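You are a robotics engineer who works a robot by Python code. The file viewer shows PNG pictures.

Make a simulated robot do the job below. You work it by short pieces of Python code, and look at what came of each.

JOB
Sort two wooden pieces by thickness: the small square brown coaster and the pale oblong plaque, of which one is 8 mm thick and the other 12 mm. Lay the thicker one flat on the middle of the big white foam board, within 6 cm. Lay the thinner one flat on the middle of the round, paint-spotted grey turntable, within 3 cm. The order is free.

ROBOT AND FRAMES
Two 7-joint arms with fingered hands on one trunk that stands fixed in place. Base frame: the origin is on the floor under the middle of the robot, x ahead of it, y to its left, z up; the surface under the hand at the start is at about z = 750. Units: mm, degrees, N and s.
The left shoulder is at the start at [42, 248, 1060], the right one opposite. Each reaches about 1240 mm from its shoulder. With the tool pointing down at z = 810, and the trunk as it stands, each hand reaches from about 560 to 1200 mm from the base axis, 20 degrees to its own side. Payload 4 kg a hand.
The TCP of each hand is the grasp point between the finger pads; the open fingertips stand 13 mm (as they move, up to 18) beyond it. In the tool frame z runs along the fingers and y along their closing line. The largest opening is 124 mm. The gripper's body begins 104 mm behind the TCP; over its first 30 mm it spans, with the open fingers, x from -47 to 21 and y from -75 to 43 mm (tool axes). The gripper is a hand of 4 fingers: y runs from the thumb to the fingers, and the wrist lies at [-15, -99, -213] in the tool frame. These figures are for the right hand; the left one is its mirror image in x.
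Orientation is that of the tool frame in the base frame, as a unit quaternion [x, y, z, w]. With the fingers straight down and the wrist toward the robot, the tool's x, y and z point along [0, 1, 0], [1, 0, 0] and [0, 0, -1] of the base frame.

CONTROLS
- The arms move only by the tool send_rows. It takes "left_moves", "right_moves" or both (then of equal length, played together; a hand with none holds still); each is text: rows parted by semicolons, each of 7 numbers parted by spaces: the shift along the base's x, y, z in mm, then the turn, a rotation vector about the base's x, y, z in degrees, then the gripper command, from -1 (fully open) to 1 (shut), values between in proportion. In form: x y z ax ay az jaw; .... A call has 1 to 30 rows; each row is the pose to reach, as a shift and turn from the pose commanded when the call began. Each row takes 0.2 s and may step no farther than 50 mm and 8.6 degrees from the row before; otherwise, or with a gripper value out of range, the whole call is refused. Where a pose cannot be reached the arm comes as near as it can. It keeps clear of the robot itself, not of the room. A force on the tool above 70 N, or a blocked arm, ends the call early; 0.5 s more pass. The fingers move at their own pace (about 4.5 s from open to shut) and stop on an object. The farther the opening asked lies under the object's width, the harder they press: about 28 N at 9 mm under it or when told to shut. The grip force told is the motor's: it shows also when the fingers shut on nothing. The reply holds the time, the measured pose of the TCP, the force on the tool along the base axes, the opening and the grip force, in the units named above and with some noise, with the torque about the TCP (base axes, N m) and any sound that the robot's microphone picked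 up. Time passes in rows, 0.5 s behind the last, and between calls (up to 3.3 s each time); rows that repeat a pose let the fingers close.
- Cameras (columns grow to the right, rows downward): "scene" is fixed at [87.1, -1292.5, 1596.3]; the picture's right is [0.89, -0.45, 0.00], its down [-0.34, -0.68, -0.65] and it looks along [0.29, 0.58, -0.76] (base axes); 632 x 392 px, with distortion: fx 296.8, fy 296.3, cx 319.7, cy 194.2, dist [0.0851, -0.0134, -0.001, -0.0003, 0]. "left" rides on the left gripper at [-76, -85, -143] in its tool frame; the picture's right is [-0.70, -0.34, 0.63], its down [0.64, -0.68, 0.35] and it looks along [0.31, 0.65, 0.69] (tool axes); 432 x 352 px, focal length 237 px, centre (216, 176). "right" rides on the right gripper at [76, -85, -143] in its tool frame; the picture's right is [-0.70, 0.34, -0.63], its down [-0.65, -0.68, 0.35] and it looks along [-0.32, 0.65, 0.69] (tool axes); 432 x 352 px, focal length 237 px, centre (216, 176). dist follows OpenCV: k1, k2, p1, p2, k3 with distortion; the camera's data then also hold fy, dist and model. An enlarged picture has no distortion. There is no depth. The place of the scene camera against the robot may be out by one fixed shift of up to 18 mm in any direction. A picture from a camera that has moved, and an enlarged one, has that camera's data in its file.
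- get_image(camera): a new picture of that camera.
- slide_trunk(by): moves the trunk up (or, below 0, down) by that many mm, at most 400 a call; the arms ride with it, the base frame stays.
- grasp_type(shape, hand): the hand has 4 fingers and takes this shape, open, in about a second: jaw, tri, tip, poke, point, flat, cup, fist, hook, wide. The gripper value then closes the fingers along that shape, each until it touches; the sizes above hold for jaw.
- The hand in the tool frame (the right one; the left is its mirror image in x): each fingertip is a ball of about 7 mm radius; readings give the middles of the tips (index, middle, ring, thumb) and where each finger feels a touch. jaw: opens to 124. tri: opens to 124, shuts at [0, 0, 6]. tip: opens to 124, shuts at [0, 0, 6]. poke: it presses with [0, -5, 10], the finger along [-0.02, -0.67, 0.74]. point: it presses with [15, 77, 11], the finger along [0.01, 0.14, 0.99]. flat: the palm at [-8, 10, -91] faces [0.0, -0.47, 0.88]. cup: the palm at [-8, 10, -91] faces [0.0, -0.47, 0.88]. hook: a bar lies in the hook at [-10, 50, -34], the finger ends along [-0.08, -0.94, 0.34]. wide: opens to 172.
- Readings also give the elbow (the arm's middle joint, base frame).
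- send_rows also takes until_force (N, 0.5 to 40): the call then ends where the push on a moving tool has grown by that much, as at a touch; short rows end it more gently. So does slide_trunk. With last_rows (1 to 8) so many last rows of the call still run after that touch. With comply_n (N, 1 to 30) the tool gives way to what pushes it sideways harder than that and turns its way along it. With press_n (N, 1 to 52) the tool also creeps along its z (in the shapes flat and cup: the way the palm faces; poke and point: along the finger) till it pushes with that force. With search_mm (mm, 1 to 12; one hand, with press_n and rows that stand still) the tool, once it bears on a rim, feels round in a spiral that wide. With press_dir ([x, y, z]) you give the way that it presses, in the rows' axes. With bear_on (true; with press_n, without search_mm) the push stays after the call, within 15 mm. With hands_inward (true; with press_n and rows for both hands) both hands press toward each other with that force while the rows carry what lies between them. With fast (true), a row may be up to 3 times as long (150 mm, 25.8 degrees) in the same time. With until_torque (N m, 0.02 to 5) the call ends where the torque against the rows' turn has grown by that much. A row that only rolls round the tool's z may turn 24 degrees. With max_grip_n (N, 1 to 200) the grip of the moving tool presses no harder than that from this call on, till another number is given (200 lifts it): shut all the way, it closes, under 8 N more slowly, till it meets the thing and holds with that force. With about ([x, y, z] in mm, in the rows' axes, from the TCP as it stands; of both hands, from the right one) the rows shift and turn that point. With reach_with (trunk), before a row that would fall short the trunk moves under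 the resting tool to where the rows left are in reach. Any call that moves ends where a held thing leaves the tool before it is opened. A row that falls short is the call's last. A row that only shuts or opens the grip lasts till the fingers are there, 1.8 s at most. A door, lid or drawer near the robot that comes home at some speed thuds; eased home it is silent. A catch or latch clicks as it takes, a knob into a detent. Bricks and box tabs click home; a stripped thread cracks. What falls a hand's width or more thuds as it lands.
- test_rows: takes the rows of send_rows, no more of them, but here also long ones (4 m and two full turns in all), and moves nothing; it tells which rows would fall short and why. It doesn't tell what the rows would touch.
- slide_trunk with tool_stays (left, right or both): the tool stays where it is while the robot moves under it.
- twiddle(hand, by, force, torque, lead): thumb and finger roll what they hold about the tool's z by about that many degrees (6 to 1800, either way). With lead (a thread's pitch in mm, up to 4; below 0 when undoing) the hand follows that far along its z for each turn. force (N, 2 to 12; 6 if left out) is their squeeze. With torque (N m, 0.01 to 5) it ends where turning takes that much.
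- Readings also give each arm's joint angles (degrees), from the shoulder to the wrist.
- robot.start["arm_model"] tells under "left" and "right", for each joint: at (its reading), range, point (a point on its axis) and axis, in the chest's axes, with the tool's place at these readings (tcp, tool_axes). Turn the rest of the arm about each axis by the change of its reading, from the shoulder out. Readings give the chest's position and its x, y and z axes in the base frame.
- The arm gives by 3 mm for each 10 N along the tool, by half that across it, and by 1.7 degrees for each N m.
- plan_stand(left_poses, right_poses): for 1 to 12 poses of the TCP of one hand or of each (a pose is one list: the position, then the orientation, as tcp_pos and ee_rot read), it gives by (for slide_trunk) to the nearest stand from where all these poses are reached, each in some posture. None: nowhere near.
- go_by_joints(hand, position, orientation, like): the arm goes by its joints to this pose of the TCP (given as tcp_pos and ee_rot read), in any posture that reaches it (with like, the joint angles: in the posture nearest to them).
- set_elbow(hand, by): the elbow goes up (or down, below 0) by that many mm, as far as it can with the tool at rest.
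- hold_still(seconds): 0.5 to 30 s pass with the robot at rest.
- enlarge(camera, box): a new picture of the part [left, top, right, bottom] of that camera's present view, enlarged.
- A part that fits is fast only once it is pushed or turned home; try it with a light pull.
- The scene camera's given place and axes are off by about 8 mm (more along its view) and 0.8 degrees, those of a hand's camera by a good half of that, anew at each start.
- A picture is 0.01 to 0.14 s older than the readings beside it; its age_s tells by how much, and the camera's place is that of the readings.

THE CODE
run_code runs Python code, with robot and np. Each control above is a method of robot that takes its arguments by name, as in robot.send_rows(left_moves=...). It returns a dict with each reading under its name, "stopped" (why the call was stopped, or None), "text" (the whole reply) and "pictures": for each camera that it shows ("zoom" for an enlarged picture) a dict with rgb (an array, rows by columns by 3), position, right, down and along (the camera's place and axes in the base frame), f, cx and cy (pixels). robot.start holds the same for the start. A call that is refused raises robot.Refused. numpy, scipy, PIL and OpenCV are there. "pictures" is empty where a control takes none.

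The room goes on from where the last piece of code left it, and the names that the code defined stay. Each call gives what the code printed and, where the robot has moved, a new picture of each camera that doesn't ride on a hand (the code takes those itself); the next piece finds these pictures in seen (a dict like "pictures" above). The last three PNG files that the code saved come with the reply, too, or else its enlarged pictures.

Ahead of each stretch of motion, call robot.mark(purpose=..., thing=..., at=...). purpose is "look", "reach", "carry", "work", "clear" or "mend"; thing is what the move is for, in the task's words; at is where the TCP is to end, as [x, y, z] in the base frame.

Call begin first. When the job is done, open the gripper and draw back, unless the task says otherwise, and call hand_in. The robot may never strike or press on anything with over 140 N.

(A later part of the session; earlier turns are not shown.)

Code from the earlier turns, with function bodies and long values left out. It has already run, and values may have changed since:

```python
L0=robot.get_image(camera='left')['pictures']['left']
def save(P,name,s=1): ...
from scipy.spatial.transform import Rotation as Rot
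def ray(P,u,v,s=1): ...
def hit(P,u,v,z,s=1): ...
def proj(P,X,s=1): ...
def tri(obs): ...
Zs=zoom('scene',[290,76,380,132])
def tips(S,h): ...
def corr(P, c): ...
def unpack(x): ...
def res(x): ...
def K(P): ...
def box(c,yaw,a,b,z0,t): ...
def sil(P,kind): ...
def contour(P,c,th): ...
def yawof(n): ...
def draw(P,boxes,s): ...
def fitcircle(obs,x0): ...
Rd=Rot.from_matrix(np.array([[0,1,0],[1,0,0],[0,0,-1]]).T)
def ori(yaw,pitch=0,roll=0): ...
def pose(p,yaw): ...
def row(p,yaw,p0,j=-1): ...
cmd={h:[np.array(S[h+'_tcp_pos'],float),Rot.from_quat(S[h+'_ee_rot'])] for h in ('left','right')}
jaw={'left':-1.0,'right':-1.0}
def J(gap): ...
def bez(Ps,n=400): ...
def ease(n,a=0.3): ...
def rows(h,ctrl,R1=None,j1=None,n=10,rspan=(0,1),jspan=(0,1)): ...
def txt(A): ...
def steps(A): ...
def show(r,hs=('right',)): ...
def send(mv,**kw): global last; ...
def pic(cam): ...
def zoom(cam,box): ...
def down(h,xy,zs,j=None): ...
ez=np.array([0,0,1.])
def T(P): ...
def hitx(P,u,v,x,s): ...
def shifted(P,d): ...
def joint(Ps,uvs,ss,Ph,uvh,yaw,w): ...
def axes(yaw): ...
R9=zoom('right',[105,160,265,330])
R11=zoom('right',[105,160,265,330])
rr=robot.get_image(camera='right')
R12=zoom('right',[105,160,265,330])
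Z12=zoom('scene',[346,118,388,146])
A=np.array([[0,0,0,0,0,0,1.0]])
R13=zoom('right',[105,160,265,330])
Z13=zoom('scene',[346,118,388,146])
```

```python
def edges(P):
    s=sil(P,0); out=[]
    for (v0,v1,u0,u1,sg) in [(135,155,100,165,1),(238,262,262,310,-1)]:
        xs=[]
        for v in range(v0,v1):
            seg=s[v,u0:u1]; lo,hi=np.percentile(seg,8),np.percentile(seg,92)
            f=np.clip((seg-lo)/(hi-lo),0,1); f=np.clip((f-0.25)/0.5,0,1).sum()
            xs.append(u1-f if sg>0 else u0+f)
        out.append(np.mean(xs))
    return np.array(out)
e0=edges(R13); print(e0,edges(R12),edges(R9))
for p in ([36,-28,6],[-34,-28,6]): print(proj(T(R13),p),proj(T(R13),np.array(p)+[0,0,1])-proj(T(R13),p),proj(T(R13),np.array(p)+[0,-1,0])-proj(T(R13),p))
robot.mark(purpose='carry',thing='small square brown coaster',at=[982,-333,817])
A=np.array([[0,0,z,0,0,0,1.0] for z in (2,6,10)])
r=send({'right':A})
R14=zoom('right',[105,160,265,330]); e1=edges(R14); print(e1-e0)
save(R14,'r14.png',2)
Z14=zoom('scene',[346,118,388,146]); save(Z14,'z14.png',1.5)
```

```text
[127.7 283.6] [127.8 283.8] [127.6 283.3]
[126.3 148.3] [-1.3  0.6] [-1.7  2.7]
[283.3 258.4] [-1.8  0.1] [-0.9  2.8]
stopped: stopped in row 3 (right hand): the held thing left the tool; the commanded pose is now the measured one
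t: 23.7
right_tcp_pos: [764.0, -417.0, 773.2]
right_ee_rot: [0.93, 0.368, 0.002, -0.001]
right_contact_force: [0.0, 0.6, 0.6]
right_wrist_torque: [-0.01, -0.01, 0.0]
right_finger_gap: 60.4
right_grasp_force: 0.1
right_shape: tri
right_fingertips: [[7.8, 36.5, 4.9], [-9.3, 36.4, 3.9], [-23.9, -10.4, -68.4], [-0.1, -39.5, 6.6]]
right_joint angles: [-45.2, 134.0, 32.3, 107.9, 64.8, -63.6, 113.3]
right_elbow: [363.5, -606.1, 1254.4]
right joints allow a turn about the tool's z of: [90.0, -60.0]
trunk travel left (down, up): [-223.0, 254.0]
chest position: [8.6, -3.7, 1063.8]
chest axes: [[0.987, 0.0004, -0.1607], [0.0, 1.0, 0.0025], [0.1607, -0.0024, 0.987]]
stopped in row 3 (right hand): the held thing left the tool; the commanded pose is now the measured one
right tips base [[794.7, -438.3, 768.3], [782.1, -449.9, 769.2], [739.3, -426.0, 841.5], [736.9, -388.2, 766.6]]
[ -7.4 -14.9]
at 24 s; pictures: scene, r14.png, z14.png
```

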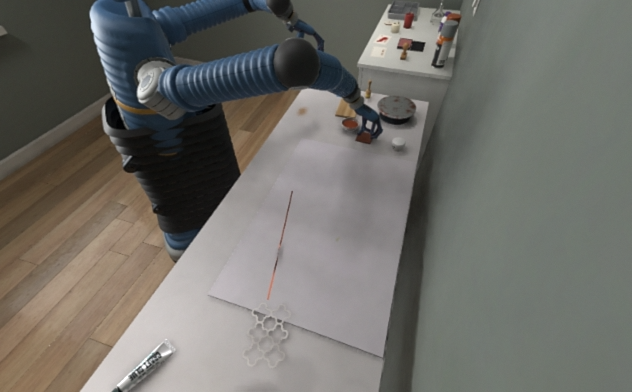

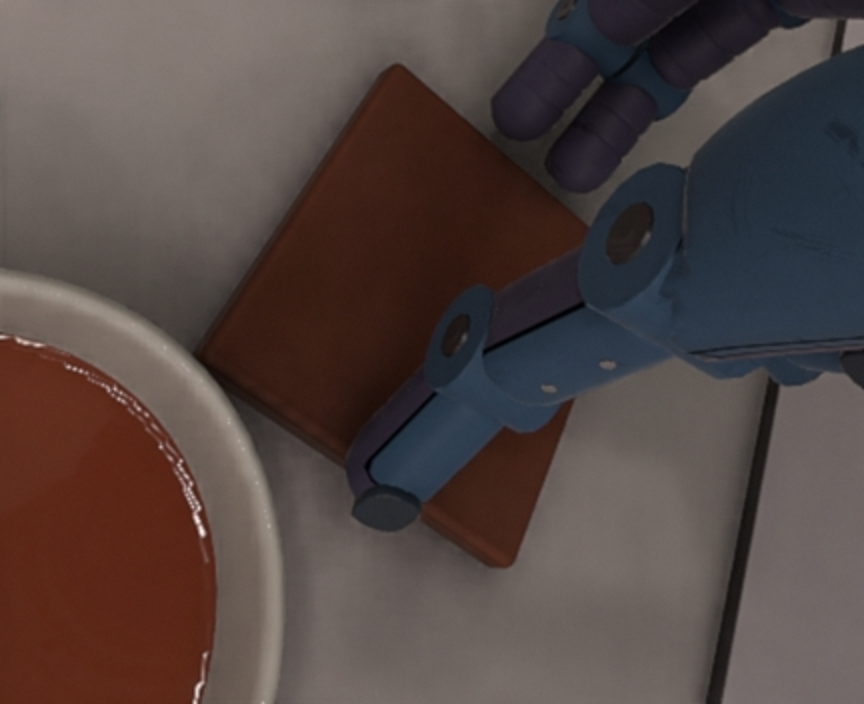

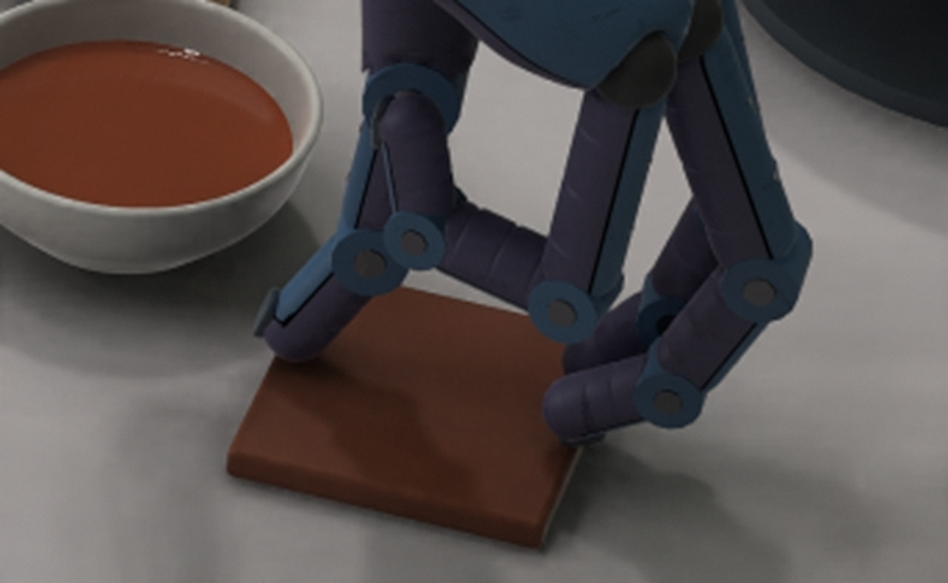

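```python
robot.mark(purpose='mend',thing='small square brown coaster',at=[627,-98,1003])
r=robot.grasp_type(shape='flat',hand='left'); show(r,('left','right')); last=r
L15=pic('left'); save(L15,'l15.png',2)
Z15=zoom('scene',[270,10,360,69]); save(Z15,'z15.png',1.5)
Z15c=zoom('scene',[346,118,388,146]); save(Z15c,'z15c.png',1.5)
```

```text
t: 25.2
left_tcp_pos: [626.5, -97.9, 1003.3]
left_ee_rot: [0.707, 0.707, 0.0, -0.001]
left_contact_force: [0.0, 0.6, 0.4]
left_wrist_torque: [0.0, 0.02, -0.02]
left_finger_gap: 116.3
left_grasp_force: 0.0
left_shape: flat
left_fingertips: [[-10.9, 114.0, -20.8], [10.9, 128.5, -16.9], [32.2, 114.6, -18.5], [-57.2, 72.2, -51.6]]
left_joint angles: [102.8, 19.1, -74.6, 114.7, 62.1, -105.2, 87.5]
left_elbow: [542.6, 384.2, 1101.1]
right_tcp_pos: [764.0, -417.3, 773.0]
right_ee_rot: [0.93, 0.368, 0.002, -0.002]
right_contact_force: [0.6, -0.3, 0.0]
right_wrist_torque: [0.0, 0.02, -0.02]
right_finger_gap: 11.6
right_grasp_force: 0.0
right_shape: tri
right_fingertips: [[9.4, 11.2, 5.3], [-9.2, 10.4, 5.6], [-23.7, -10.6, -66.6], [0.1, -15.3, 6.2]]
right_joint angles: [-45.2, 134.0, 32.2, 107.9, 64.8, -63.6, 113.2]
right_elbow: [363.5, -606.1, 1254.4]
trunk travel left (down, up): [-223.0, 254.0]
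chest position: [8.6, -3.7, 1063.8]
chest axes: [[0.987, 0.0004, -0.1606], [0.0, 1.0, 0.0025], [0.1606, -0.0024, 0.987]]
left tips base [[740.5, -108.8, 1023.9], [755.0, -87.0, 1020.0], [741.1, -65.7, 1021.7], [698.8, -155.2, 1054.7]]
right tips base [[778.5, -419.0, 767.7], [764.4, -431.2, 767.3], [739.3, -426.1, 839.5], [753.6, -406.0, 766.8]]
at 25 s; pictures: scene, l15.png, z15.png, z15c.png
```

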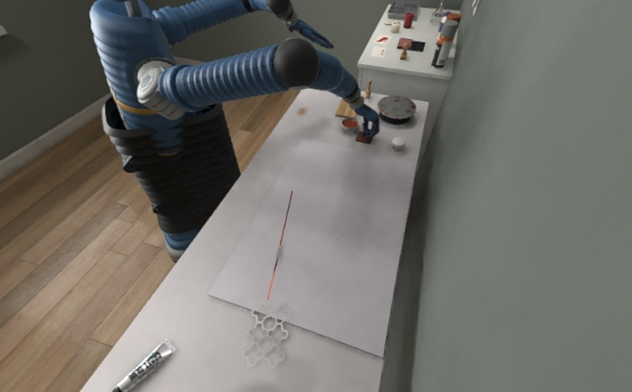

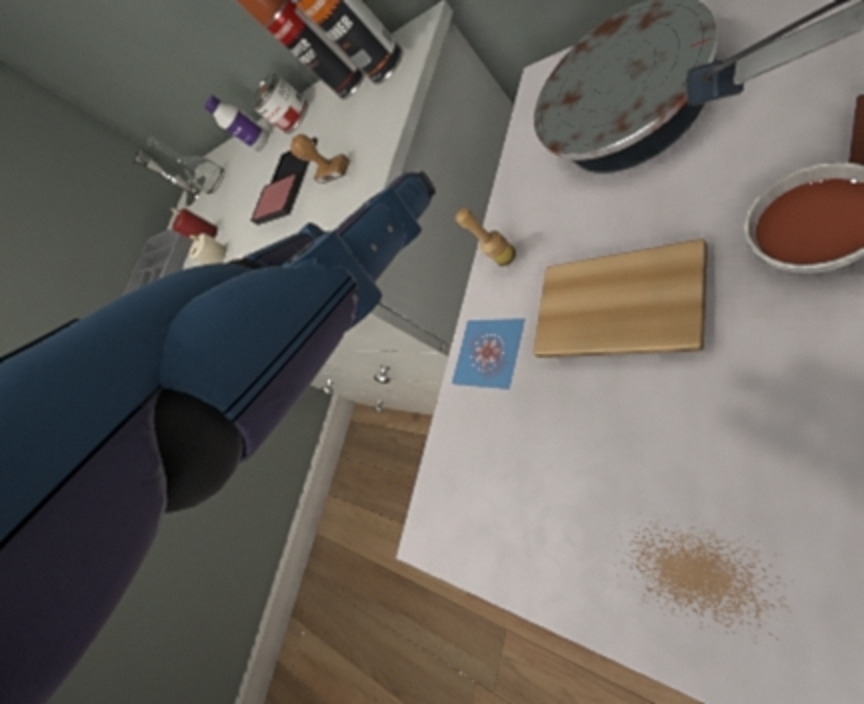

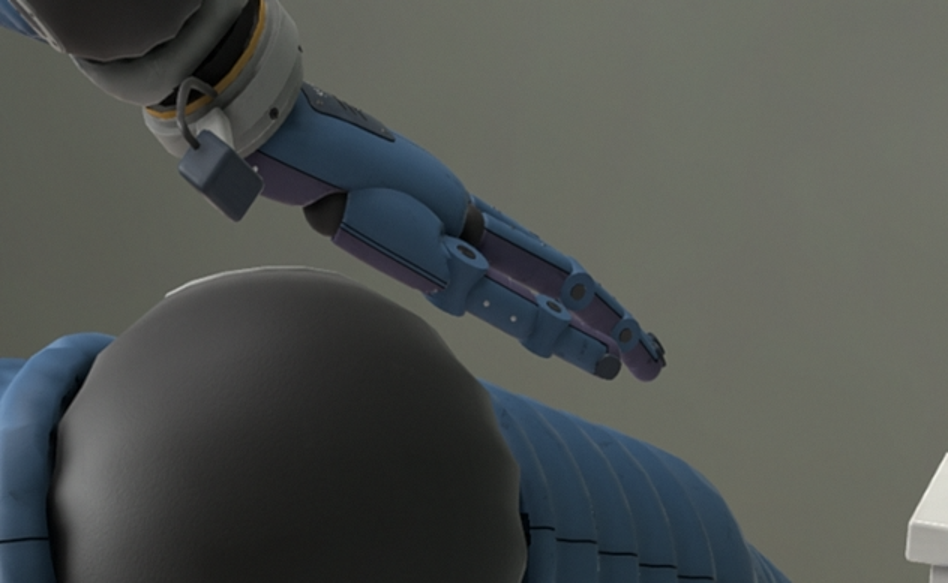

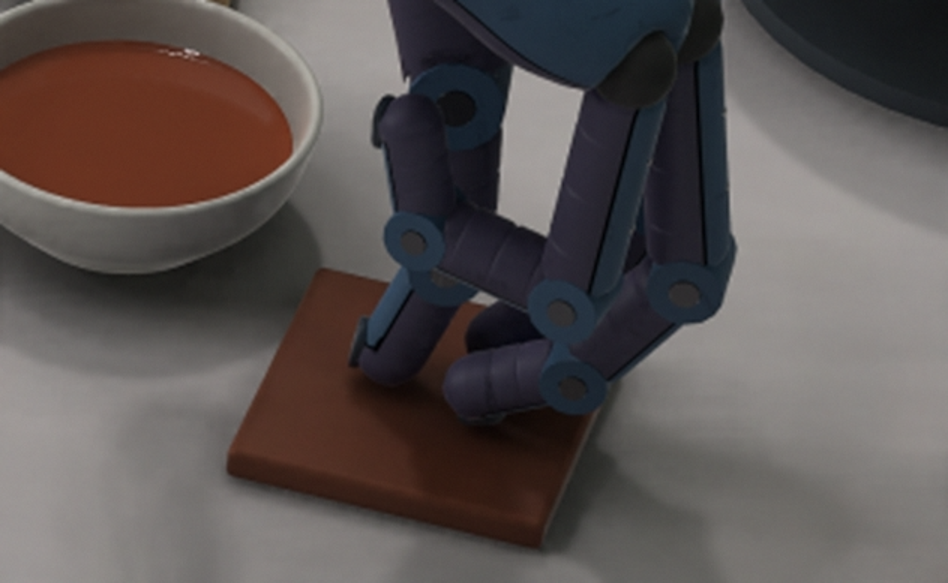

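```python
Z16=zoom('scene',[318,32,344,52]); save(Z16,'z16.png',1.5)
Z17=zoom('scene',[400,0,500,125]); save(Z17,'z17.png',2)
def hity(P,u,v,y,s):
    Q=K(P); d=ray(Q,u,v,s); return Q['position']+d*(y-Q['position'][1])/d[1]
for n,uv,y in [('pip',(577,290),-116),('dip',(626,335),-116),('tip',(645,365),-108.8),('mcp',(472,222),-106)]:
    p=hity(Z15,*uv,y,1.5); print(n,p,Rd.inv().apply(p-last['left_tcp_pos']))
print(proj(K(Z16),tips(last,'left'),1.5))
q=np.array([hit(K(Z15c),u,v,758.2,1.5) for u,v in [(227,451),(319,269),(545,521)]]); print(q,(q[1]+q[2])/2)
for d in (q[1]-q[0],q[2]-q[0]): print(np.degrees(np.arctan2(d[1],d[0])))
print('table near corner',hit(K(Zs),184,57,750.5,1.5))
```

```text
pip [ 707.4 -116.  1068.4] [-18.1  80.9 -65.1]
dip [ 730.7 -116.  1046.3] [-18.1 104.2 -43. ]
tip [ 744.1 -108.8 1028.9] [-10.9 117.6 -25.6]
mcp [ 664.9 -106.  1098.4] [ -8.1  38.4 -95.1]
[[472.5 444. ]
 [485.8 404.2]
 [367.  365. ]
 [390.7 414.5]]
[[ 711.  -413.2  758.2]
 [ 761.8 -367.8  758.2]
 [ 759.1 -463.   758.2]] [ 760.5 -415.4  758.2]
41.78604418808901
-45.97314450481794
table near corner [739.7 150.7 750.5]
at 25 s; pictures: z16.png, z17.png
```

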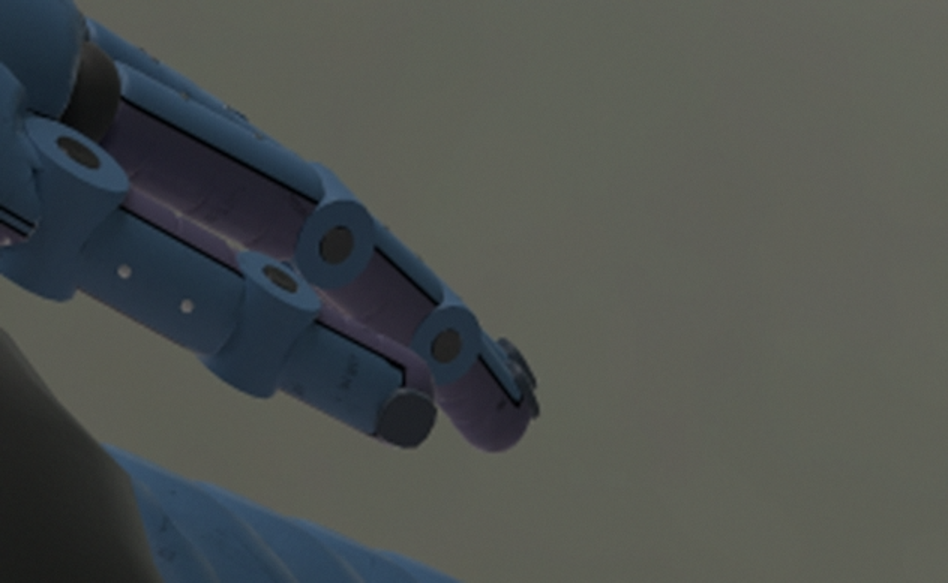

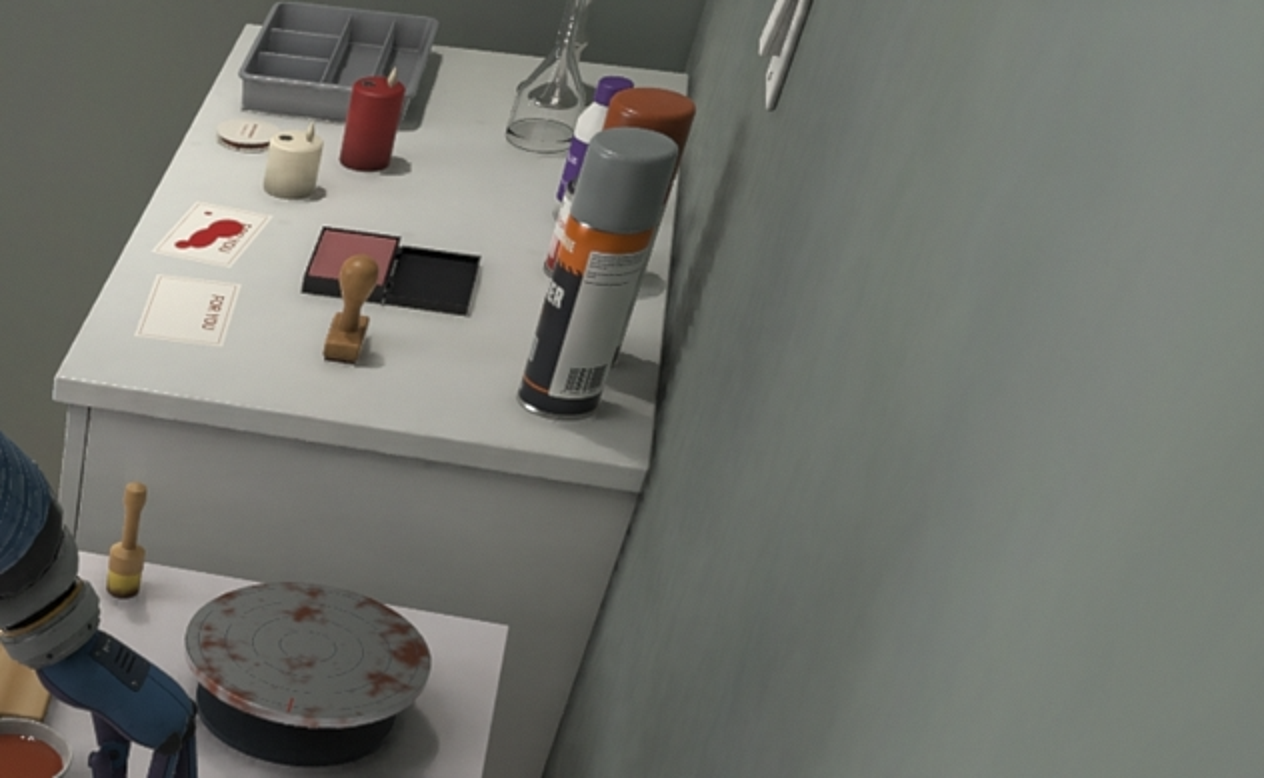

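```python
X,e=tri([(K(Z17),649,470,2),(K(L0),444,2,2)]); print('counter corner',X,e,'u,w',(X[0]+X[1])*.7071,(X[0]-X[1])*.7071)
ZT=750.4
def unit(v): v=np.array(v,float); return v/np.linalg.norm(v)
mL=np.array([10.9,128.5,-16.9]); rL=np.array([32.2,114.6,-18.5]); iL=np.array([-10.9,114,-20.8]); thL=np.array([-57.2,72.2,-51.6])
fL=unit([0.03,0.616,0.788]); nL=unit([0,0.788,-0.616])
def frame(a,b):
    a=unit(a); b=unit(b-a*(a@b)); return np.stack([a,b,np.cross(a,b)],1)
def leftV(ex,ey,lam):
    l=np.radians(lam); return Rot.from_matrix(frame(ey,-np.cos(l)*ez-np.sin(l)*ex)@frame(mL-rL,fL).T)
def nails(c): return np.array([c+s*np.array([4.5,0,0])+5.4*fL+6*nL for s in (-1,1)])
# capsule models (a,b,r) in the tool frame
def mirror(cs): return [(np.array(a)*[-1,1,1],np.array(b)*[-1,1,1],r) for a,b,r in cs]
bodyR=[([-15,-99,-213],[-15,-99,-213],52),([-15,-85,-194],[-15,-62,-164],45),([2,-35,-128],[6,35,-92],16),([-28,-35,-128],[-30,32,-92],16),([76,-85,-143],[84,-101,-160],20),([80,-95,-160],[20,-70,-170],10)]
def finger(tip,L=(52,32,22),sl=(35,43,52),x0=None):
    p=[np.array(tip,float)]
    for l,s in zip(L[::-1],sl[::-1]): p.append(p[-1]-l*np.array([0,np.cos(np.radians(s)),np.sin(np.radians(s))]))
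    return [(p[i],p[i+1],r) for i,r in enumerate((6.9,8,9))]
flatL=mirror(bodyR)+finger(iL)+finger(mL,(58,36,24))+finger(rL)+[(thL,np.array([-35,15,-85.]),9),(np.array([-35,15,-85.]),np.array([-12,-22,-105.]),14)]
thR=np.array([0.4,-26.5,6.3])
triR=[(np.array(a,float),np.array(b,float),r) for a,b,r in bodyR+[(thR,[3.5,-11,-18],7.8),([3.5,-11,-18],[6,-9,-53],10),([6,-9,-53],[8,-20,-100],14),
 ([9.5,28,4.8],[9.5,48,-4],6.9),([9.5,48,-4],[9,60,-33],8),([9,60,-33],[8,38,-88],9),([-9,28,4.8],[-9,51,-3],6.9),([-9,51,-3],[-9,67,-35],8),([-9,67,-35],[-9,42,-88],9),
 ([-24,-10,-67],[-24,-5,-45],7),([-24,-5,-45],[-24,25,-35],9),([-24,25,-35],[-26,35,-88],9)]]
def samp(cs,p,R):
    P=[];rr=[]
    for a,b,r in cs:
        for t in np.linspace(0,1,9): P.append(a+(b-a)*t); rr.append(r)
    return p+R.apply(np.array(P)),np.array(rr)
OBS={'bowl':([738.8,-321.2],44,781),'turntable':([981.7,-332.8],90,805),'jar':([849.4,-535.9],28,790),'brush':([951.9,-136.4],14,845)}
def clr(cs,p,R,obs=OBS):
    P,rr=samp(cs,p,R); out={}
    for k,(c,rad,top) in obs.items():
        dr=np.linalg.norm(P[:,:2]-c,axis=1)-rad; dz=P[:,2]-top
        d=np.where((dr>0)|(dz>0),np.hypot(np.maximum(dr,0),np.maximum(dz,0)),np.maximum(dr,dz))-rr; out[k]=round(d.min(),0)
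    out['table']=round((P[:,2]-rr).min()-ZT,1); out['w']=round(((P[:,0]-P[:,1])*.7071+rr).max()); return {k:float(v) for k,v in out.items()}
def hh(pl,Rl,pr,Rr):
    A_,a=samp(flatL,pl,Rl);B_,b=samp(triR,pr,Rr); return (np.linalg.norm(A_[:,None]-B_[None],axis=2)-a[:,None]-b[None]).min()
cC=np.array([761.7,-414.9,0]); ex,ey=axes(-47.3)
for lam in (12,18,22,28):
    Rl=leftV(ex,ey,lam); print(lam,'palm',Rl.apply([0,-.47,.88])@np.stack([ex,ey,ez],1)*10,'nail low',-Rl.apply(nails(np.zeros(3)))[:,2].min(),'wrist',Rl.apply(np.array([15,-99,-213])-mL)@np.stack([ex,ey,ez],1),'index',Rl.apply(iL-mL)@np.stack([ex,ey,ez],1))
Rl=leftV(ex,ey,20)
Rr=Rot.from_rotvec(np.radians(22)*ey)*ori(-35,-18)
E=np.stack([ex,ey,ez],1)
print('thumb axis',Rr.apply([0.1,0.5,-0.86])@E*10,'index',Rr.apply(np.array([9.5,28,4.8])-thR)@E,'middle',Rr.apply(np.array([-9,28,4.8])-thR)@E,'cam',Rr.apply(np.array([76,-85,-143])-thR)@E)
pl=cC+42*ex+(ZT+8.5)*ez-Rl.apply((mL+rL)/2); pr=cC-43*ex+(ZT+7.8)*ez-Rr.apply(thR)
print(pl,pr,clr(flatL,pl,Rl),clr(triR,pr,Rr),hh(pl,Rl,pr,Rr))
def prow(h,p,R,j): return np.r_[p-cmd[h][0],np.degrees((R*cmd[h][1].inv()).as_rotvec()),j]
def rigid(p,R,c0,c1,dyaw):
    Q=Rot.from_euler('z',dyaw,degrees=True); return c1+Q.apply(p-c0),Q*R
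c0=cC+ZT*ez
for dy in (15,30,45):
    way=[(c0+40*ez,0),(c0,0),(c0+75*ez,0),(np.array([870,-375,826.]),dy/2),(np.array([981.7,-332.8,826]),dy),(np.array([981.7,-332.8,804]),dy)]
    Lr=np.array([prow('left',*rigid(pl,Rl,c0,c,y),-1) for c,y in way]); Rr_=np.array([prow('right',*rigid(pr,Rr,c0,c,y),J(40)) for c,y in way])
    print(dy,Lr[0],robot.test_rows(left_moves=txt(Lr),right_moves=txt(Rr_))['text'])
```

```text
counter corner [1321.3 -300.3  849.1] [0.7 0.7] u,w 722.0062491436465 1146.6309800406552
12 palm [-9.2 -2.  -3.3] nail low 7.12786229359144 wrist [   7.8 -139.8  265.7] index [-13.2  10.1  20.6]
18 palm [-9.5 -2.  -2.3] nail low 7.714064510863608 wrist [  35.5 -139.8  263.5] index [-10.9  10.1  21.9]
22 palm [-9.6 -2.  -1.6] nail low 8.05827120623719 wrist [  53.8 -139.8  260.4] index [-9.4 10.1 22.6]
28 palm [-9.8 -2.  -0.6] nail low 8.500498511664043 wrist [  80.7 -139.8  253.3] index [-7.  10.1 23.5]
thumb axis [-2.3  1.8  9.5] index [11.5 48.3 24.4] middle [-5.2 52.2 17.6] cam [   2.  -115.5  134.4]
[ 700.  -407.7  839.7] [ 744.8 -461.6  773.1] {'bowl': 8.0, 'turntable': 90.0, 'jar': 99.0, 'brush': 234.0, 'table': 1.6, 'w': 879.0} {'bowl': 71.0, 'turntable': 154.0, 'jar': 48.0, 'brush': 341.0, 'table': 0.0, 'w': 915.0} 54.41963811292372
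15 [  73.  -309.4 -123.5  -36.4   41.1   10.6   -1. ] every row is in reach
left fingertips at the last pose, as now bent (base frame): [[1021.0, -313.0, 838.0], [1014.0, -301.0, 815.0], [996.0, -284.0, 814.0], [1022.0, -326.0, 900.0]]
right fingertips at the last pose, as now bent (base frame): [[988.0, -377.0, 829.0], [982.0, -392.0, 822.0], [928.0, -411.0, 872.0], [970.0, -376.0, 817.0]]
30 [  73.  -309.4 -123.5  -36.4   41.1   10.6   -1. ] every row is in reach
left fingertips at the last pose, as now bent (base frame): [[1015.0, -303.0, 838.0], [1005.0, -293.0, 815.0], [983.0, -281.0, 814.0], [1019.0, -315.0, 900.0]]
right fingertips at the last pose, as now bent (base frame): [[1000.0, -374.0, 829.0], [997.0, -390.0, 822.0], [950.0, -422.0, 872.0], [982.0, -377.0, 817.0]]
45 [  73.  -309.4 -123.5  -36.4   41.1   10.6   -1. ] every row is in reach
left fingertips at the last pose, as now bent (base frame): [[1006.0, -295.0, 838.0], [994.0, -287.0, 815.0], [970.0, -282.0, 814.0], [1014.0, -305.0, 900.0]]
right fingertips at the last pose, as now bent (base frame): [[1009.0, -367.0, 829.0], [1012.0, -384.0, 822.0], [974.0, -427.0, 872.0], [993.0, -375.0, 817.0]]
at 25 s; pictures: scene
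```

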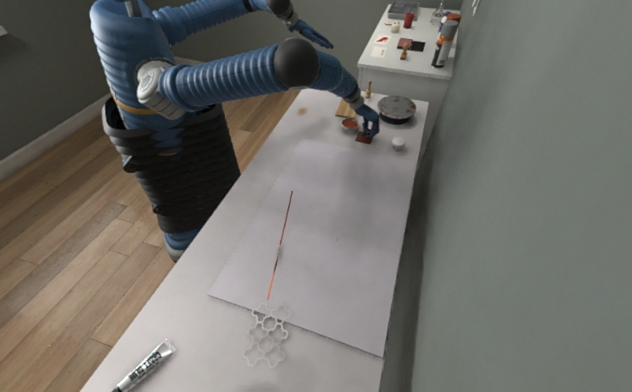

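```python
def rows2(h,off,ctrl,R1=None,j1=None,n=10,rspan=(0,1),pad=(0,0)):
    p0,R0_=cmd[h]; c=bez([p0+R0_.apply(off)]+list(ctrl)); L=np.r_[0,np.cumsum(np.linalg.norm(np.diff(c,axis=0),axis=1))]
    rv=(R1*R0_.inv()).as_rotvec() if R1 is not None else np.zeros(3)
    j1=jaw[h] if j1 is None else j1; out=[]
    for s in np.r_[np.zeros(pad[0]),ease(n),np.ones(pad[1])]:
        q=np.array([np.interp(s*L[-1],L,c[:,k]) for k in range(3)])
        fr=np.clip((s-rspan[0])/(rspan[1]-rspan[0]),0,1); R=Rot.from_rotvec(rv*fr)*R0_
        out.append(np.r_[q-R.apply(off)-p0,np.degrees(rv*fr),j1])
    return np.array(out)
def at(h,a): return cmd[h][0]+a[:3],Rot.from_rotvec(np.radians(a[3:6]))*cmd[h][1]
def check(AL,AR,obs=OBS,verbose=True):
    worst=1e9
    for a,b in zip(AL,AR):
        l=at('left',a); r_=at('right',b); cl=clr(flatL,*l,obs); cr=clr(triR,*r_,obs); d=hh(*l,*r_)
        worst=min([worst]+[cl[k] for k in obs]+[cr[k] for k in obs])
        if verbose: print(list(cl.values()),list(cr.values()),'hh %.0f'%d)
    t=robot.test_rows(left_moves=txt(AL),right_moves=txt(AR))['text']; print(steps(AL),steps(AR),'worst',worst,t)
    return worst,'every row' in t
oL=(mL+rL)/2
Rl=leftV(ex,ey,16)
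gl=cC+6*ey+48*ex+(ZT+7.6+14)*ez; gr=cC+6*ey-48*ex+(ZT+7.8+14)*ez
ql=cmd['left'][0]+cmd['left'][1].apply(oL); qr=cmd['right'][0]+cmd['right'][1].apply(thR)
AL=rows2('left',oL,[ql+[40,-150,-40],gl+110*ez+15*ex+8*ey,gl],Rl,-1,n=16,rspan=(0,0.85))
AR=rows2('right',thR,[qr+30*ez,gr+30*ez,gr],Rr,J(40),n=14,pad=(0,2),rspan=(0.1,0.85))
w,ok=check(AL,AR)
if ok and w>=10:
    robot.mark(purpose='mend',thing='small square brown coaster',at=at('left',AL[-1])[0].tolist())
    r=send({'left':AL,'right':AR},max_grip_n=200)
    Z18=zoom('scene',[340,105,396,150]); save(Z18,'z18.png',1.5)
    L18=pic('left'); save(L18,'l18.png',2); R18=pic('right'); save(R18,'r18.png',2)
```

```text
[285.0, 313.0, 450.0, 247.0, 261.2, 618.0] [25.0, 110.0, 45.0, 230.0, 10.1, 911.0] hh 146
[274.0, 301.0, 437.0, 240.0, 257.0, 633.0] [25.0, 111.0, 47.0, 232.0, 14.0, 911.0] hh 132
[258.0, 281.0, 417.0, 229.0, 249.8, 654.0] [27.0, 114.0, 49.0, 239.0, 19.5, 911.0] hh 115
[238.0, 257.0, 392.0, 218.0, 239.6, 681.0] [32.0, 117.0, 52.0, 253.0, 25.0, 912.0] hh 91
[218.0, 231.0, 363.0, 209.0, 227.1, 709.0] [38.0, 122.0, 53.0, 268.0, 29.3, 913.0] hh 72
[195.0, 206.0, 330.0, 204.0, 212.9, 736.0] [45.0, 127.0, 53.0, 282.0, 32.2, 914.0] hh 64
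[173.0, 182.0, 298.0, 203.0, 197.0, 763.0] [52.0, 133.0, 52.0, 297.0, 33.7, 916.0] hh 69
[152.0, 158.0, 266.0, 206.0, 179.3, 788.0] [59.0, 140.0, 52.0, 311.0, 33.9, 917.0] hh 79
[130.0, 136.0, 233.0, 211.0, 159.7, 812.0] [65.0, 146.0, 52.0, 325.0, 32.6, 918.0] hh 88
[108.0, 115.0, 201.0, 220.0, 137.9, 835.0] [72.0, 153.0, 51.0, 337.0, 29.5, 919.0] hh 98
[84.0, 97.0, 169.0, 229.0, 113.5, 854.0] [76.0, 157.0, 50.0, 347.0, 24.6, 919.0] hh 101
[60.0, 84.0, 138.0, 236.0, 86.4, 871.0] [79.0, 159.0, 48.0, 348.0, 19.2, 920.0] hh 95
[40.0, 80.0, 114.0, 241.0, 59.1, 881.0] [79.0, 159.0, 47.0, 348.0, 15.3, 921.0] hh 83
[29.0, 80.0, 101.0, 242.0, 35.6, 885.0] [79.0, 159.0, 46.0, 347.0, 14.0, 921.0] hh 69
[22.0, 82.0, 97.0, 242.0, 20.1, 885.0] [79.0, 159.0, 46.0, 347.0, 14.0, 921.0] hh 64
[20.0, 83.0, 96.0, 243.0, 14.7, 885.0] [79.0, 159.0, 46.0, 347.0, 14.0, 921.0] hh 62
(np.float64(33.27517608438622), np.float64(4.889948218631767)) (np.float64(7.928209372027235), np.float64(3.8862345188605465)) worst 20.0 every row is in reach
left fingertips at the last pose, as now bent (base frame): [[812.0, -408.0, 797.0], [809.0, -393.0, 774.0], [796.0, -372.0, 775.0], [806.0, -424.0, 858.0]]
right fingertips at the last pose, as now bent (base frame): [[757.0, -467.0, 789.0], [747.0, -481.0, 782.0], [690.0, -485.0, 832.0], [740.0, -461.0, 777.0]]
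stopped: None
t: 29.8
left_tcp_pos: [701.7, -411.4, 848.0]
left_ee_rot: [0.573, 0.698, -0.429, -0.027]
left_contact_force: [0.1, 0.1, -0.6]
left_wrist_torque: [-0.02, -0.03, 0.02]
left_finger_gap: 0.0
left_grasp_force: 0.0
left_shape: flat
left_fingertips: [[-12.6, 119.1, -25.8], [10.5, 131.2, -19.4], [33.1, 120.3, -24.0], [-47.0, 78.9, -53.2]]
left_joint angles: [95.3, -3.5, -86.2, 70.7, 90.3, -64.8, 93.4]
left_elbow: [557.9, 179.2, 1028.0]
right_tcp_pos: [743.4, -469.3, 787.6]
right_ee_rot: [0.869, 0.417, 0.252, 0.086]
right_contact_force: [0.7, 0.0, 0.5]
right_wrist_torque: [0.0, 0.01, 0.02]
right_finger_gap: 39.4
right_grasp_force: 0.0
right_shape: tri
right_fingertips: [[9.2, 26.7, 5.5], [-9.2, 26.3, 5.3], [-23.7, -10.6, -66.6], [1.0, -27.9, 6.9]]
right_joint angles: [-44.2, 114.8, 29.8, 121.1, 16.8, -60.9, 134.6]
right_elbow: [250.2, -715.3, 1172.6]
left joints allow a turn about the tool's z of: [150.0, -70.0]
right joints allow a turn about the tool's z of: [70.0, -360.0]
trunk travel left (down, up): [-223.0, 254.0]
chest position: [8.7, -5.1, 1063.4]
chest axes: [[0.9869, 0.0007, -0.1615], [0.0, 1.0, 0.0047], [0.1615, -0.0047, 0.9869]]
left tips base [[812.1, -410.0, 795.0], [810.3, -395.0, 772.9], [796.5, -373.5, 772.4], [807.2, -421.8, 853.2]]
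right tips base [[769.2, -478.9, 795.9], [759.2, -492.8, 789.1], [689.8, -484.8, 832.3], [728.4, -450.3, 772.0]]
at 30 s; pictures: scene, z18.png, l18.png, r18.png
```

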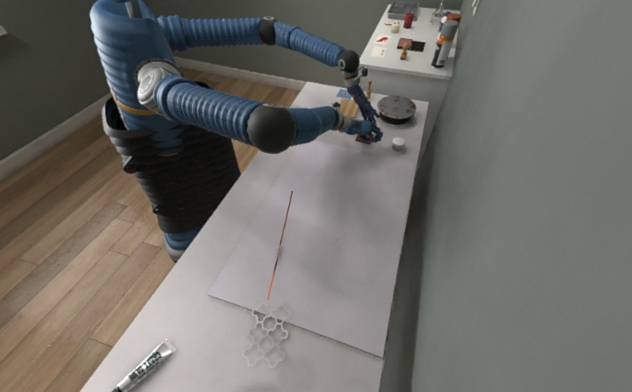

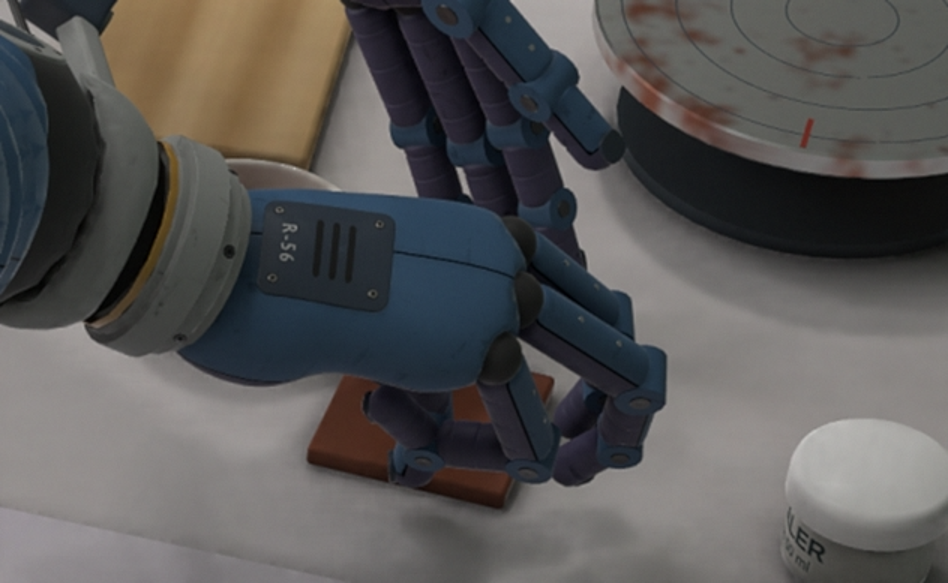

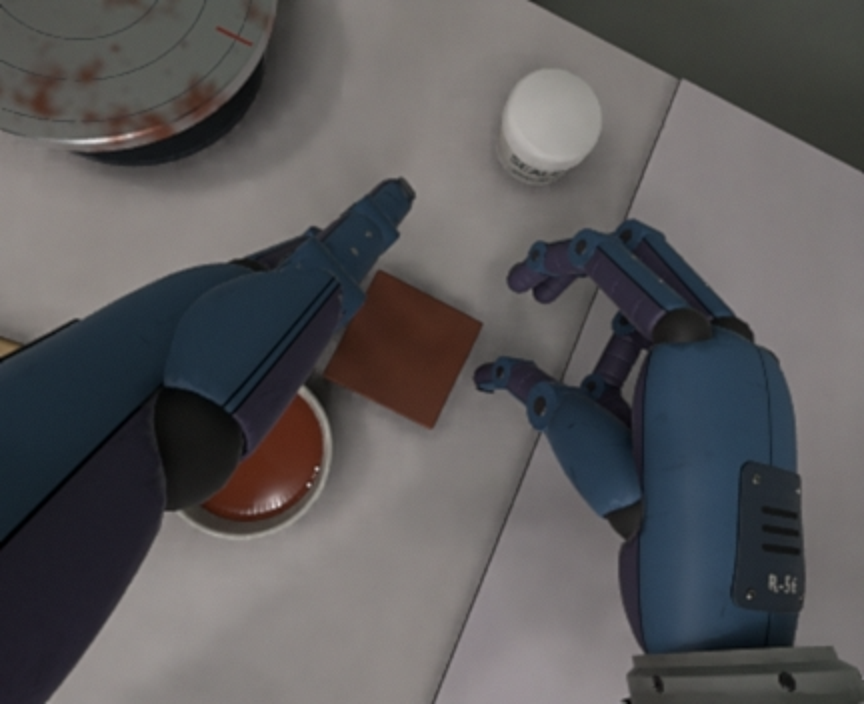

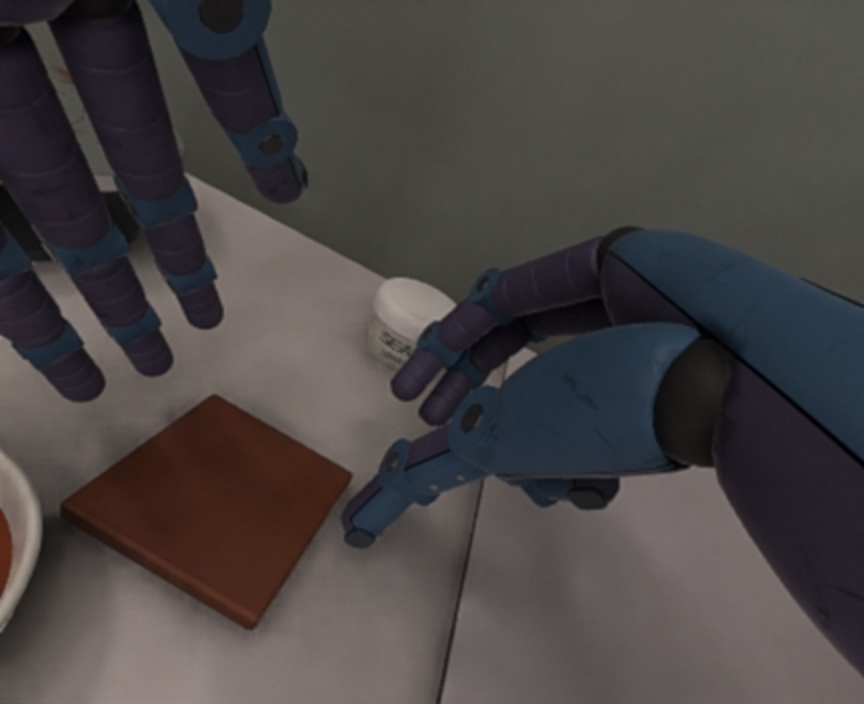

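```python
q=[]
for a,b in zip([(431,427),(326,375),(379,270),(482,323)],[(255,620),(61,506),(214,394),(352,473)]):
    X,e=tri([(K(L18),*a,2),(K(R18),*b,2)]); q.append(hit(K(R18),*b,758.2,2)); print(X,e,q[-1],hit(K(L18),*a,758.2,2))
q=np.array(q); d=q[1]-q[0]+q[2]-q[3]; e=q[3]-q[0]+q[2]-q[1]; print(q.mean(0),np.degrees(np.arctan2(d[1],d[0])),np.degrees(np.arctan2(e[1],e[0])))
Rm=Rot.from_quat(last['left_ee_rot'])
for n,a,b in [('i pip',(523,137),(158,205)),('i dip',(545,209),(190,277)),('m pip',(475,152),(85,255))]:
    X,e=tri([(K(Z18),*a,1.5),(K(R18),*b,2)]); print(n,Rm.inv().apply(X-last['left_tcp_pos']),e)
print(proj(K(R18),tips(last,'left'),2),proj(K(L18),tips(last,'right'),2))
print(cmd['left'][0],cmd['right'][0],np.degrees((Rm*cmd['left'][1].inv()).as_rotvec()))
print('bowl',fitcircle([(L18,333,452,2),(L18,250,539,2),(L18,310,505,2),(L18,305,388,2),(L18,190,520,2),(R18,42,520,2),(R18,3,452,2),(R18,20,600,2)],[739,-321,780,43]))
```

```text
[ 714.4 -414.   753.1] [0.5 0.5] [ 712.5 -411.9  758.2] [ 714.7 -414.   758.2]
[ 763.6 -367.9  755.3] [1.5 1.5] [ 761.7 -366.4  758.2] [ 763.2 -369.6  758.2]
[ 809.9 -417.8  756.4] [0.7 0.7] [ 808.2 -416.5  758.2] [ 809.3 -418.3  758.2]
[ 760.1 -464.1  755.8] [0.4 0.4] [ 758.6 -462.1  758.2] [ 759.8 -463.8  758.2]
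[ 760.2 -414.2  758.2] 42.702836126826654 -47.289400518136766
i pip [-10.3  83.7 -62.4] [0.6 0.6]
i dip [-10.9 102.4 -42.5] [0.8 0.8]
m pip [ 12.7  88.1 -59. ] [0.2 0.2]
[[211.8 317.1]
 [159.8 363.8]
 [ 91.3 390.5]
 [284.5 186.5]] [[518.8 284.6]
 [545.4 296.4]
 [624.3 430.7]
 [486.2 380.4]]
[ 704.5 -411.7  846.9] [ 745.2 -469.4  787.1] [ 0.1  0.2 -0.2]
bowl (array([ 739.4, -322.2,  779.1,   41.3]), array([ 0.6,  0.7, -0.4,  0.6, -0.5, -0.7,  0. , -0.4]))
at 30 s; pictures: none, as the robot has not moved
```

```python
iL,mL,rL,thL=[np.array(v) for v in last['left_fingertips']]; oL=(mL+rL)/2
fL=unit([0.03,np.cos(np.radians(44)),np.sin(np.radians(44))]); nL=unit([0,np.sin(np.radians(44)),-np.cos(np.radians(44))])
sl=(33,42,45)
flatL=mirror(bodyR)+finger(iL,sl=sl)+finger(mL,(58,36,24),sl)+finger(rL,sl=sl)+[(thL,np.array([-35,15,-85.]),9),(np.array([-35,15,-85.]),np.array([-12,-22,-105.]),14)]
thR=np.array([0.8,-27.7,6.6])
cC=np.array([761.5,-415.2,0]); c0=cC+ZT*ez
Rl=leftV(ex,ey,17); print('nail low',-Rl.apply(nails(np.zeros(3)))[:,2].min(),np.degrees((Rl*cmd['left'][1].inv()).magnitude()))
gl=cC+5*ey+46*ex+(ZT+7.4)*ez; gr=cC+5*ey-46*ex+(ZT+7.4)*ez
AL=rows2('left',oL,[gl+10*ez,gl],Rl,-1,n=7,rspan=(0,0.7))
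AR=rows2('right',thR,[gr+10*ez,gr],None,None,n=7)
w,ok=check(AL,AR)
pl=at('left',AL[-1])[0]-6*ex; pr=at('right',AR[-1])[0]+5*ex
way=[(c0,0),(c0+75*ez,0),(np.array([870,-375,826.]),10),(np.array([981.7,-332.8,826]),20),(np.array([981.7,-332.8,804]),20)]
Lr=np.array([prow('left',*rigid(pl,Rl,c0,c,y),-1) for c,y in way]); Rr_=np.array([prow('right',*rigid(pr,Rr,c0,c,y),J(40)) for c,y in way])
w2,ok2=check(Lr,Rr_)
if ok and ok2 and w>=8:
    robot.mark(purpose='mend',thing='small square brown coaster',at=at('left',AL[-1])[0].tolist())
    r=send({'left':AL,'right':AR})
    L19=zoom('left',[130,100,290,230]); save(L19,'l19.png',2); R19=zoom('right',[10,150,220,321]); save(R19,'r19.png',2)
```

```text
nail low 8.093212826753948 16.72120008824793
[20.0, 83.0, 96.0, 242.0, 13.7, 880.0] [79.0, 159.0, 46.0, 347.0, 13.1, 921.0] hh 64
[19.0, 84.0, 96.0, 241.0, 12.1, 881.0] [79.0, 158.0, 45.0, 346.0, 10.9, 921.0] hh 67
[17.0, 84.0, 96.0, 234.0, 9.9, 882.0] [79.0, 158.0, 45.0, 346.0, 8.4, 921.0] hh 68
[15.0, 82.0, 97.0, 227.0, 7.3, 883.0] [78.0, 158.0, 44.0, 345.0, 5.8, 921.0] hh 69
[13.0, 81.0, 97.0, 221.0, 4.4, 883.0] [78.0, 157.0, 44.0, 345.0, 3.3, 921.0] hh 69
[12.0, 81.0, 97.0, 220.0, 1.6, 883.0] [78.0, 157.0, 44.0, 344.0, 1.0, 921.0] hh 69
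[11.0, 81.0, 97.0, 220.0, 0.5, 883.0] [78.0, 157.0, 44.0, 344.0, 0.1, 921.0] hh 69
(np.float64(5.685414451307022), np.float64(4.363959602428565)) (np.float64(2.549507049222658), np.float64(0.0)) worst 11.0 every row is in reach
left fingertips at the last pose, as now bent (base frame): [[813.0, -406.0, 783.0], [805.0, -395.0, 760.0], [788.0, -376.0, 760.0], [821.0, -410.0, 843.0]]
right fingertips at the last pose, as now bent (base frame): [[771.0, -479.0, 782.0], [762.0, -493.0, 776.0], [691.0, -484.0, 818.0], [730.0, -451.0, 757.0]]
[11.0, 86.0, 94.0, 225.0, 0.5, 883.0] [75.0, 152.0, 41.0, 339.0, 0.1, 921.0] hh 58
[55.0, 98.0, 114.0, 256.0, 75.5, 883.0] [90.0, 162.0, 83.0, 357.0, 75.1, 921.0] hh 58
[112.0, 21.0, 162.0, 172.0, 76.1, 924.0] [105.0, 61.0, 85.0, 272.0, 75.7, 979.0] hh 58
[211.0, 21.0, 250.0, 118.0, 76.1, 964.0] [164.0, 21.0, 151.0, 204.0, 75.7, 1035.0] hh 58
[205.0, -1.0, 248.0, 109.0, 54.1, 964.0] [145.0, -1.0, 132.0, 192.0, 53.7, 1035.0] hh 58
(np.float64(120.31916782489577), np.float64(16.721200088247933)) (np.float64(127.9204547935438), np.float64(10.000000000000014)) worst -1.0 every row is in reach
left fingertips at the last pose, as now bent (base frame): [[1025.0, -311.0, 836.0], [1013.0, -303.0, 814.0], [991.0, -291.0, 813.0], [1034.0, -312.0, 896.0]]
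right fingertips at the last pose, as now bent (base frame): [[1015.0, -384.0, 836.0], [1011.0, -401.0, 829.0], [941.0, -417.0, 872.0], [966.0, -372.0, 811.0]]
stopped: None
t: 31.6
left_tcp_pos: [717.4, -416.8, 857.4]
left_ee_rot: [0.466, 0.71, -0.528, -0.024]
left_contact_force: [0.1, 0.4, 0.0]
left_wrist_torque: [0.04, -0.02, 0.02]
left_finger_gap: 0.0
left_grasp_force: 0.0
left_shape: flat
left_fingertips: [[-12.6, 119.1, -25.8], [10.5, 131.2, -19.4], [33.1, 120.3, -24.0], [-47.0, 78.9, -53.2]]
left_joint angles: [93.8, -2.1, -86.0, 68.9, 98.6, -59.7, 100.4]
left_elbow: [560.0, 192.2, 1014.5]
right_tcp_pos: [744.9, -469.5, 773.7]
right_ee_rot: [0.869, 0.417, 0.252, 0.086]
right_contact_force: [-0.3, 0.1, 1.0]
right_wrist_torque: [-0.03, 0.05, -0.01]
right_finger_gap: 39.4
right_grasp_force: 0.1
right_shape: tri
right_fingertips: [[9.2, 26.7, 5.5], [-9.2, 26.3, 5.3], [-23.7, -10.6, -66.6], [1.0, -27.9, 6.9]]
right_touch: [-, -, -, [-6.6, -34.6, 10.8]]
right_joint angles: [-46.0, 115.2, 29.9, 120.6, 15.4, -60.9, 136.1]
right_elbow: [255.0, -710.7, 1170.4]
left joints allow a turn about the tool's z of: [160.0, -70.0]
right joints allow a turn about the tool's z of: [70.0, -350.0]
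trunk travel left (down, up): [-223.0, 254.0]
chest position: [8.7, -5.0, 1063.3]
chest axes: [[0.9869, 0.0008, -0.1616], [0.0, 1.0, 0.0046], [0.1616, -0.0045, 0.9869]]
left tips base [[813.8, -405.7, 782.7], [805.1, -394.3, 759.9], [787.8, -375.6, 760.0], [822.1, -409.7, 841.5]]
right tips base [[770.7, -479.1, 782.0], [760.7, -493.0, 775.2], [691.3, -485.0, 818.4], [729.9, -450.5, 758.1]]
at 32 s; pictures: scene, l19.png, r19.png
```

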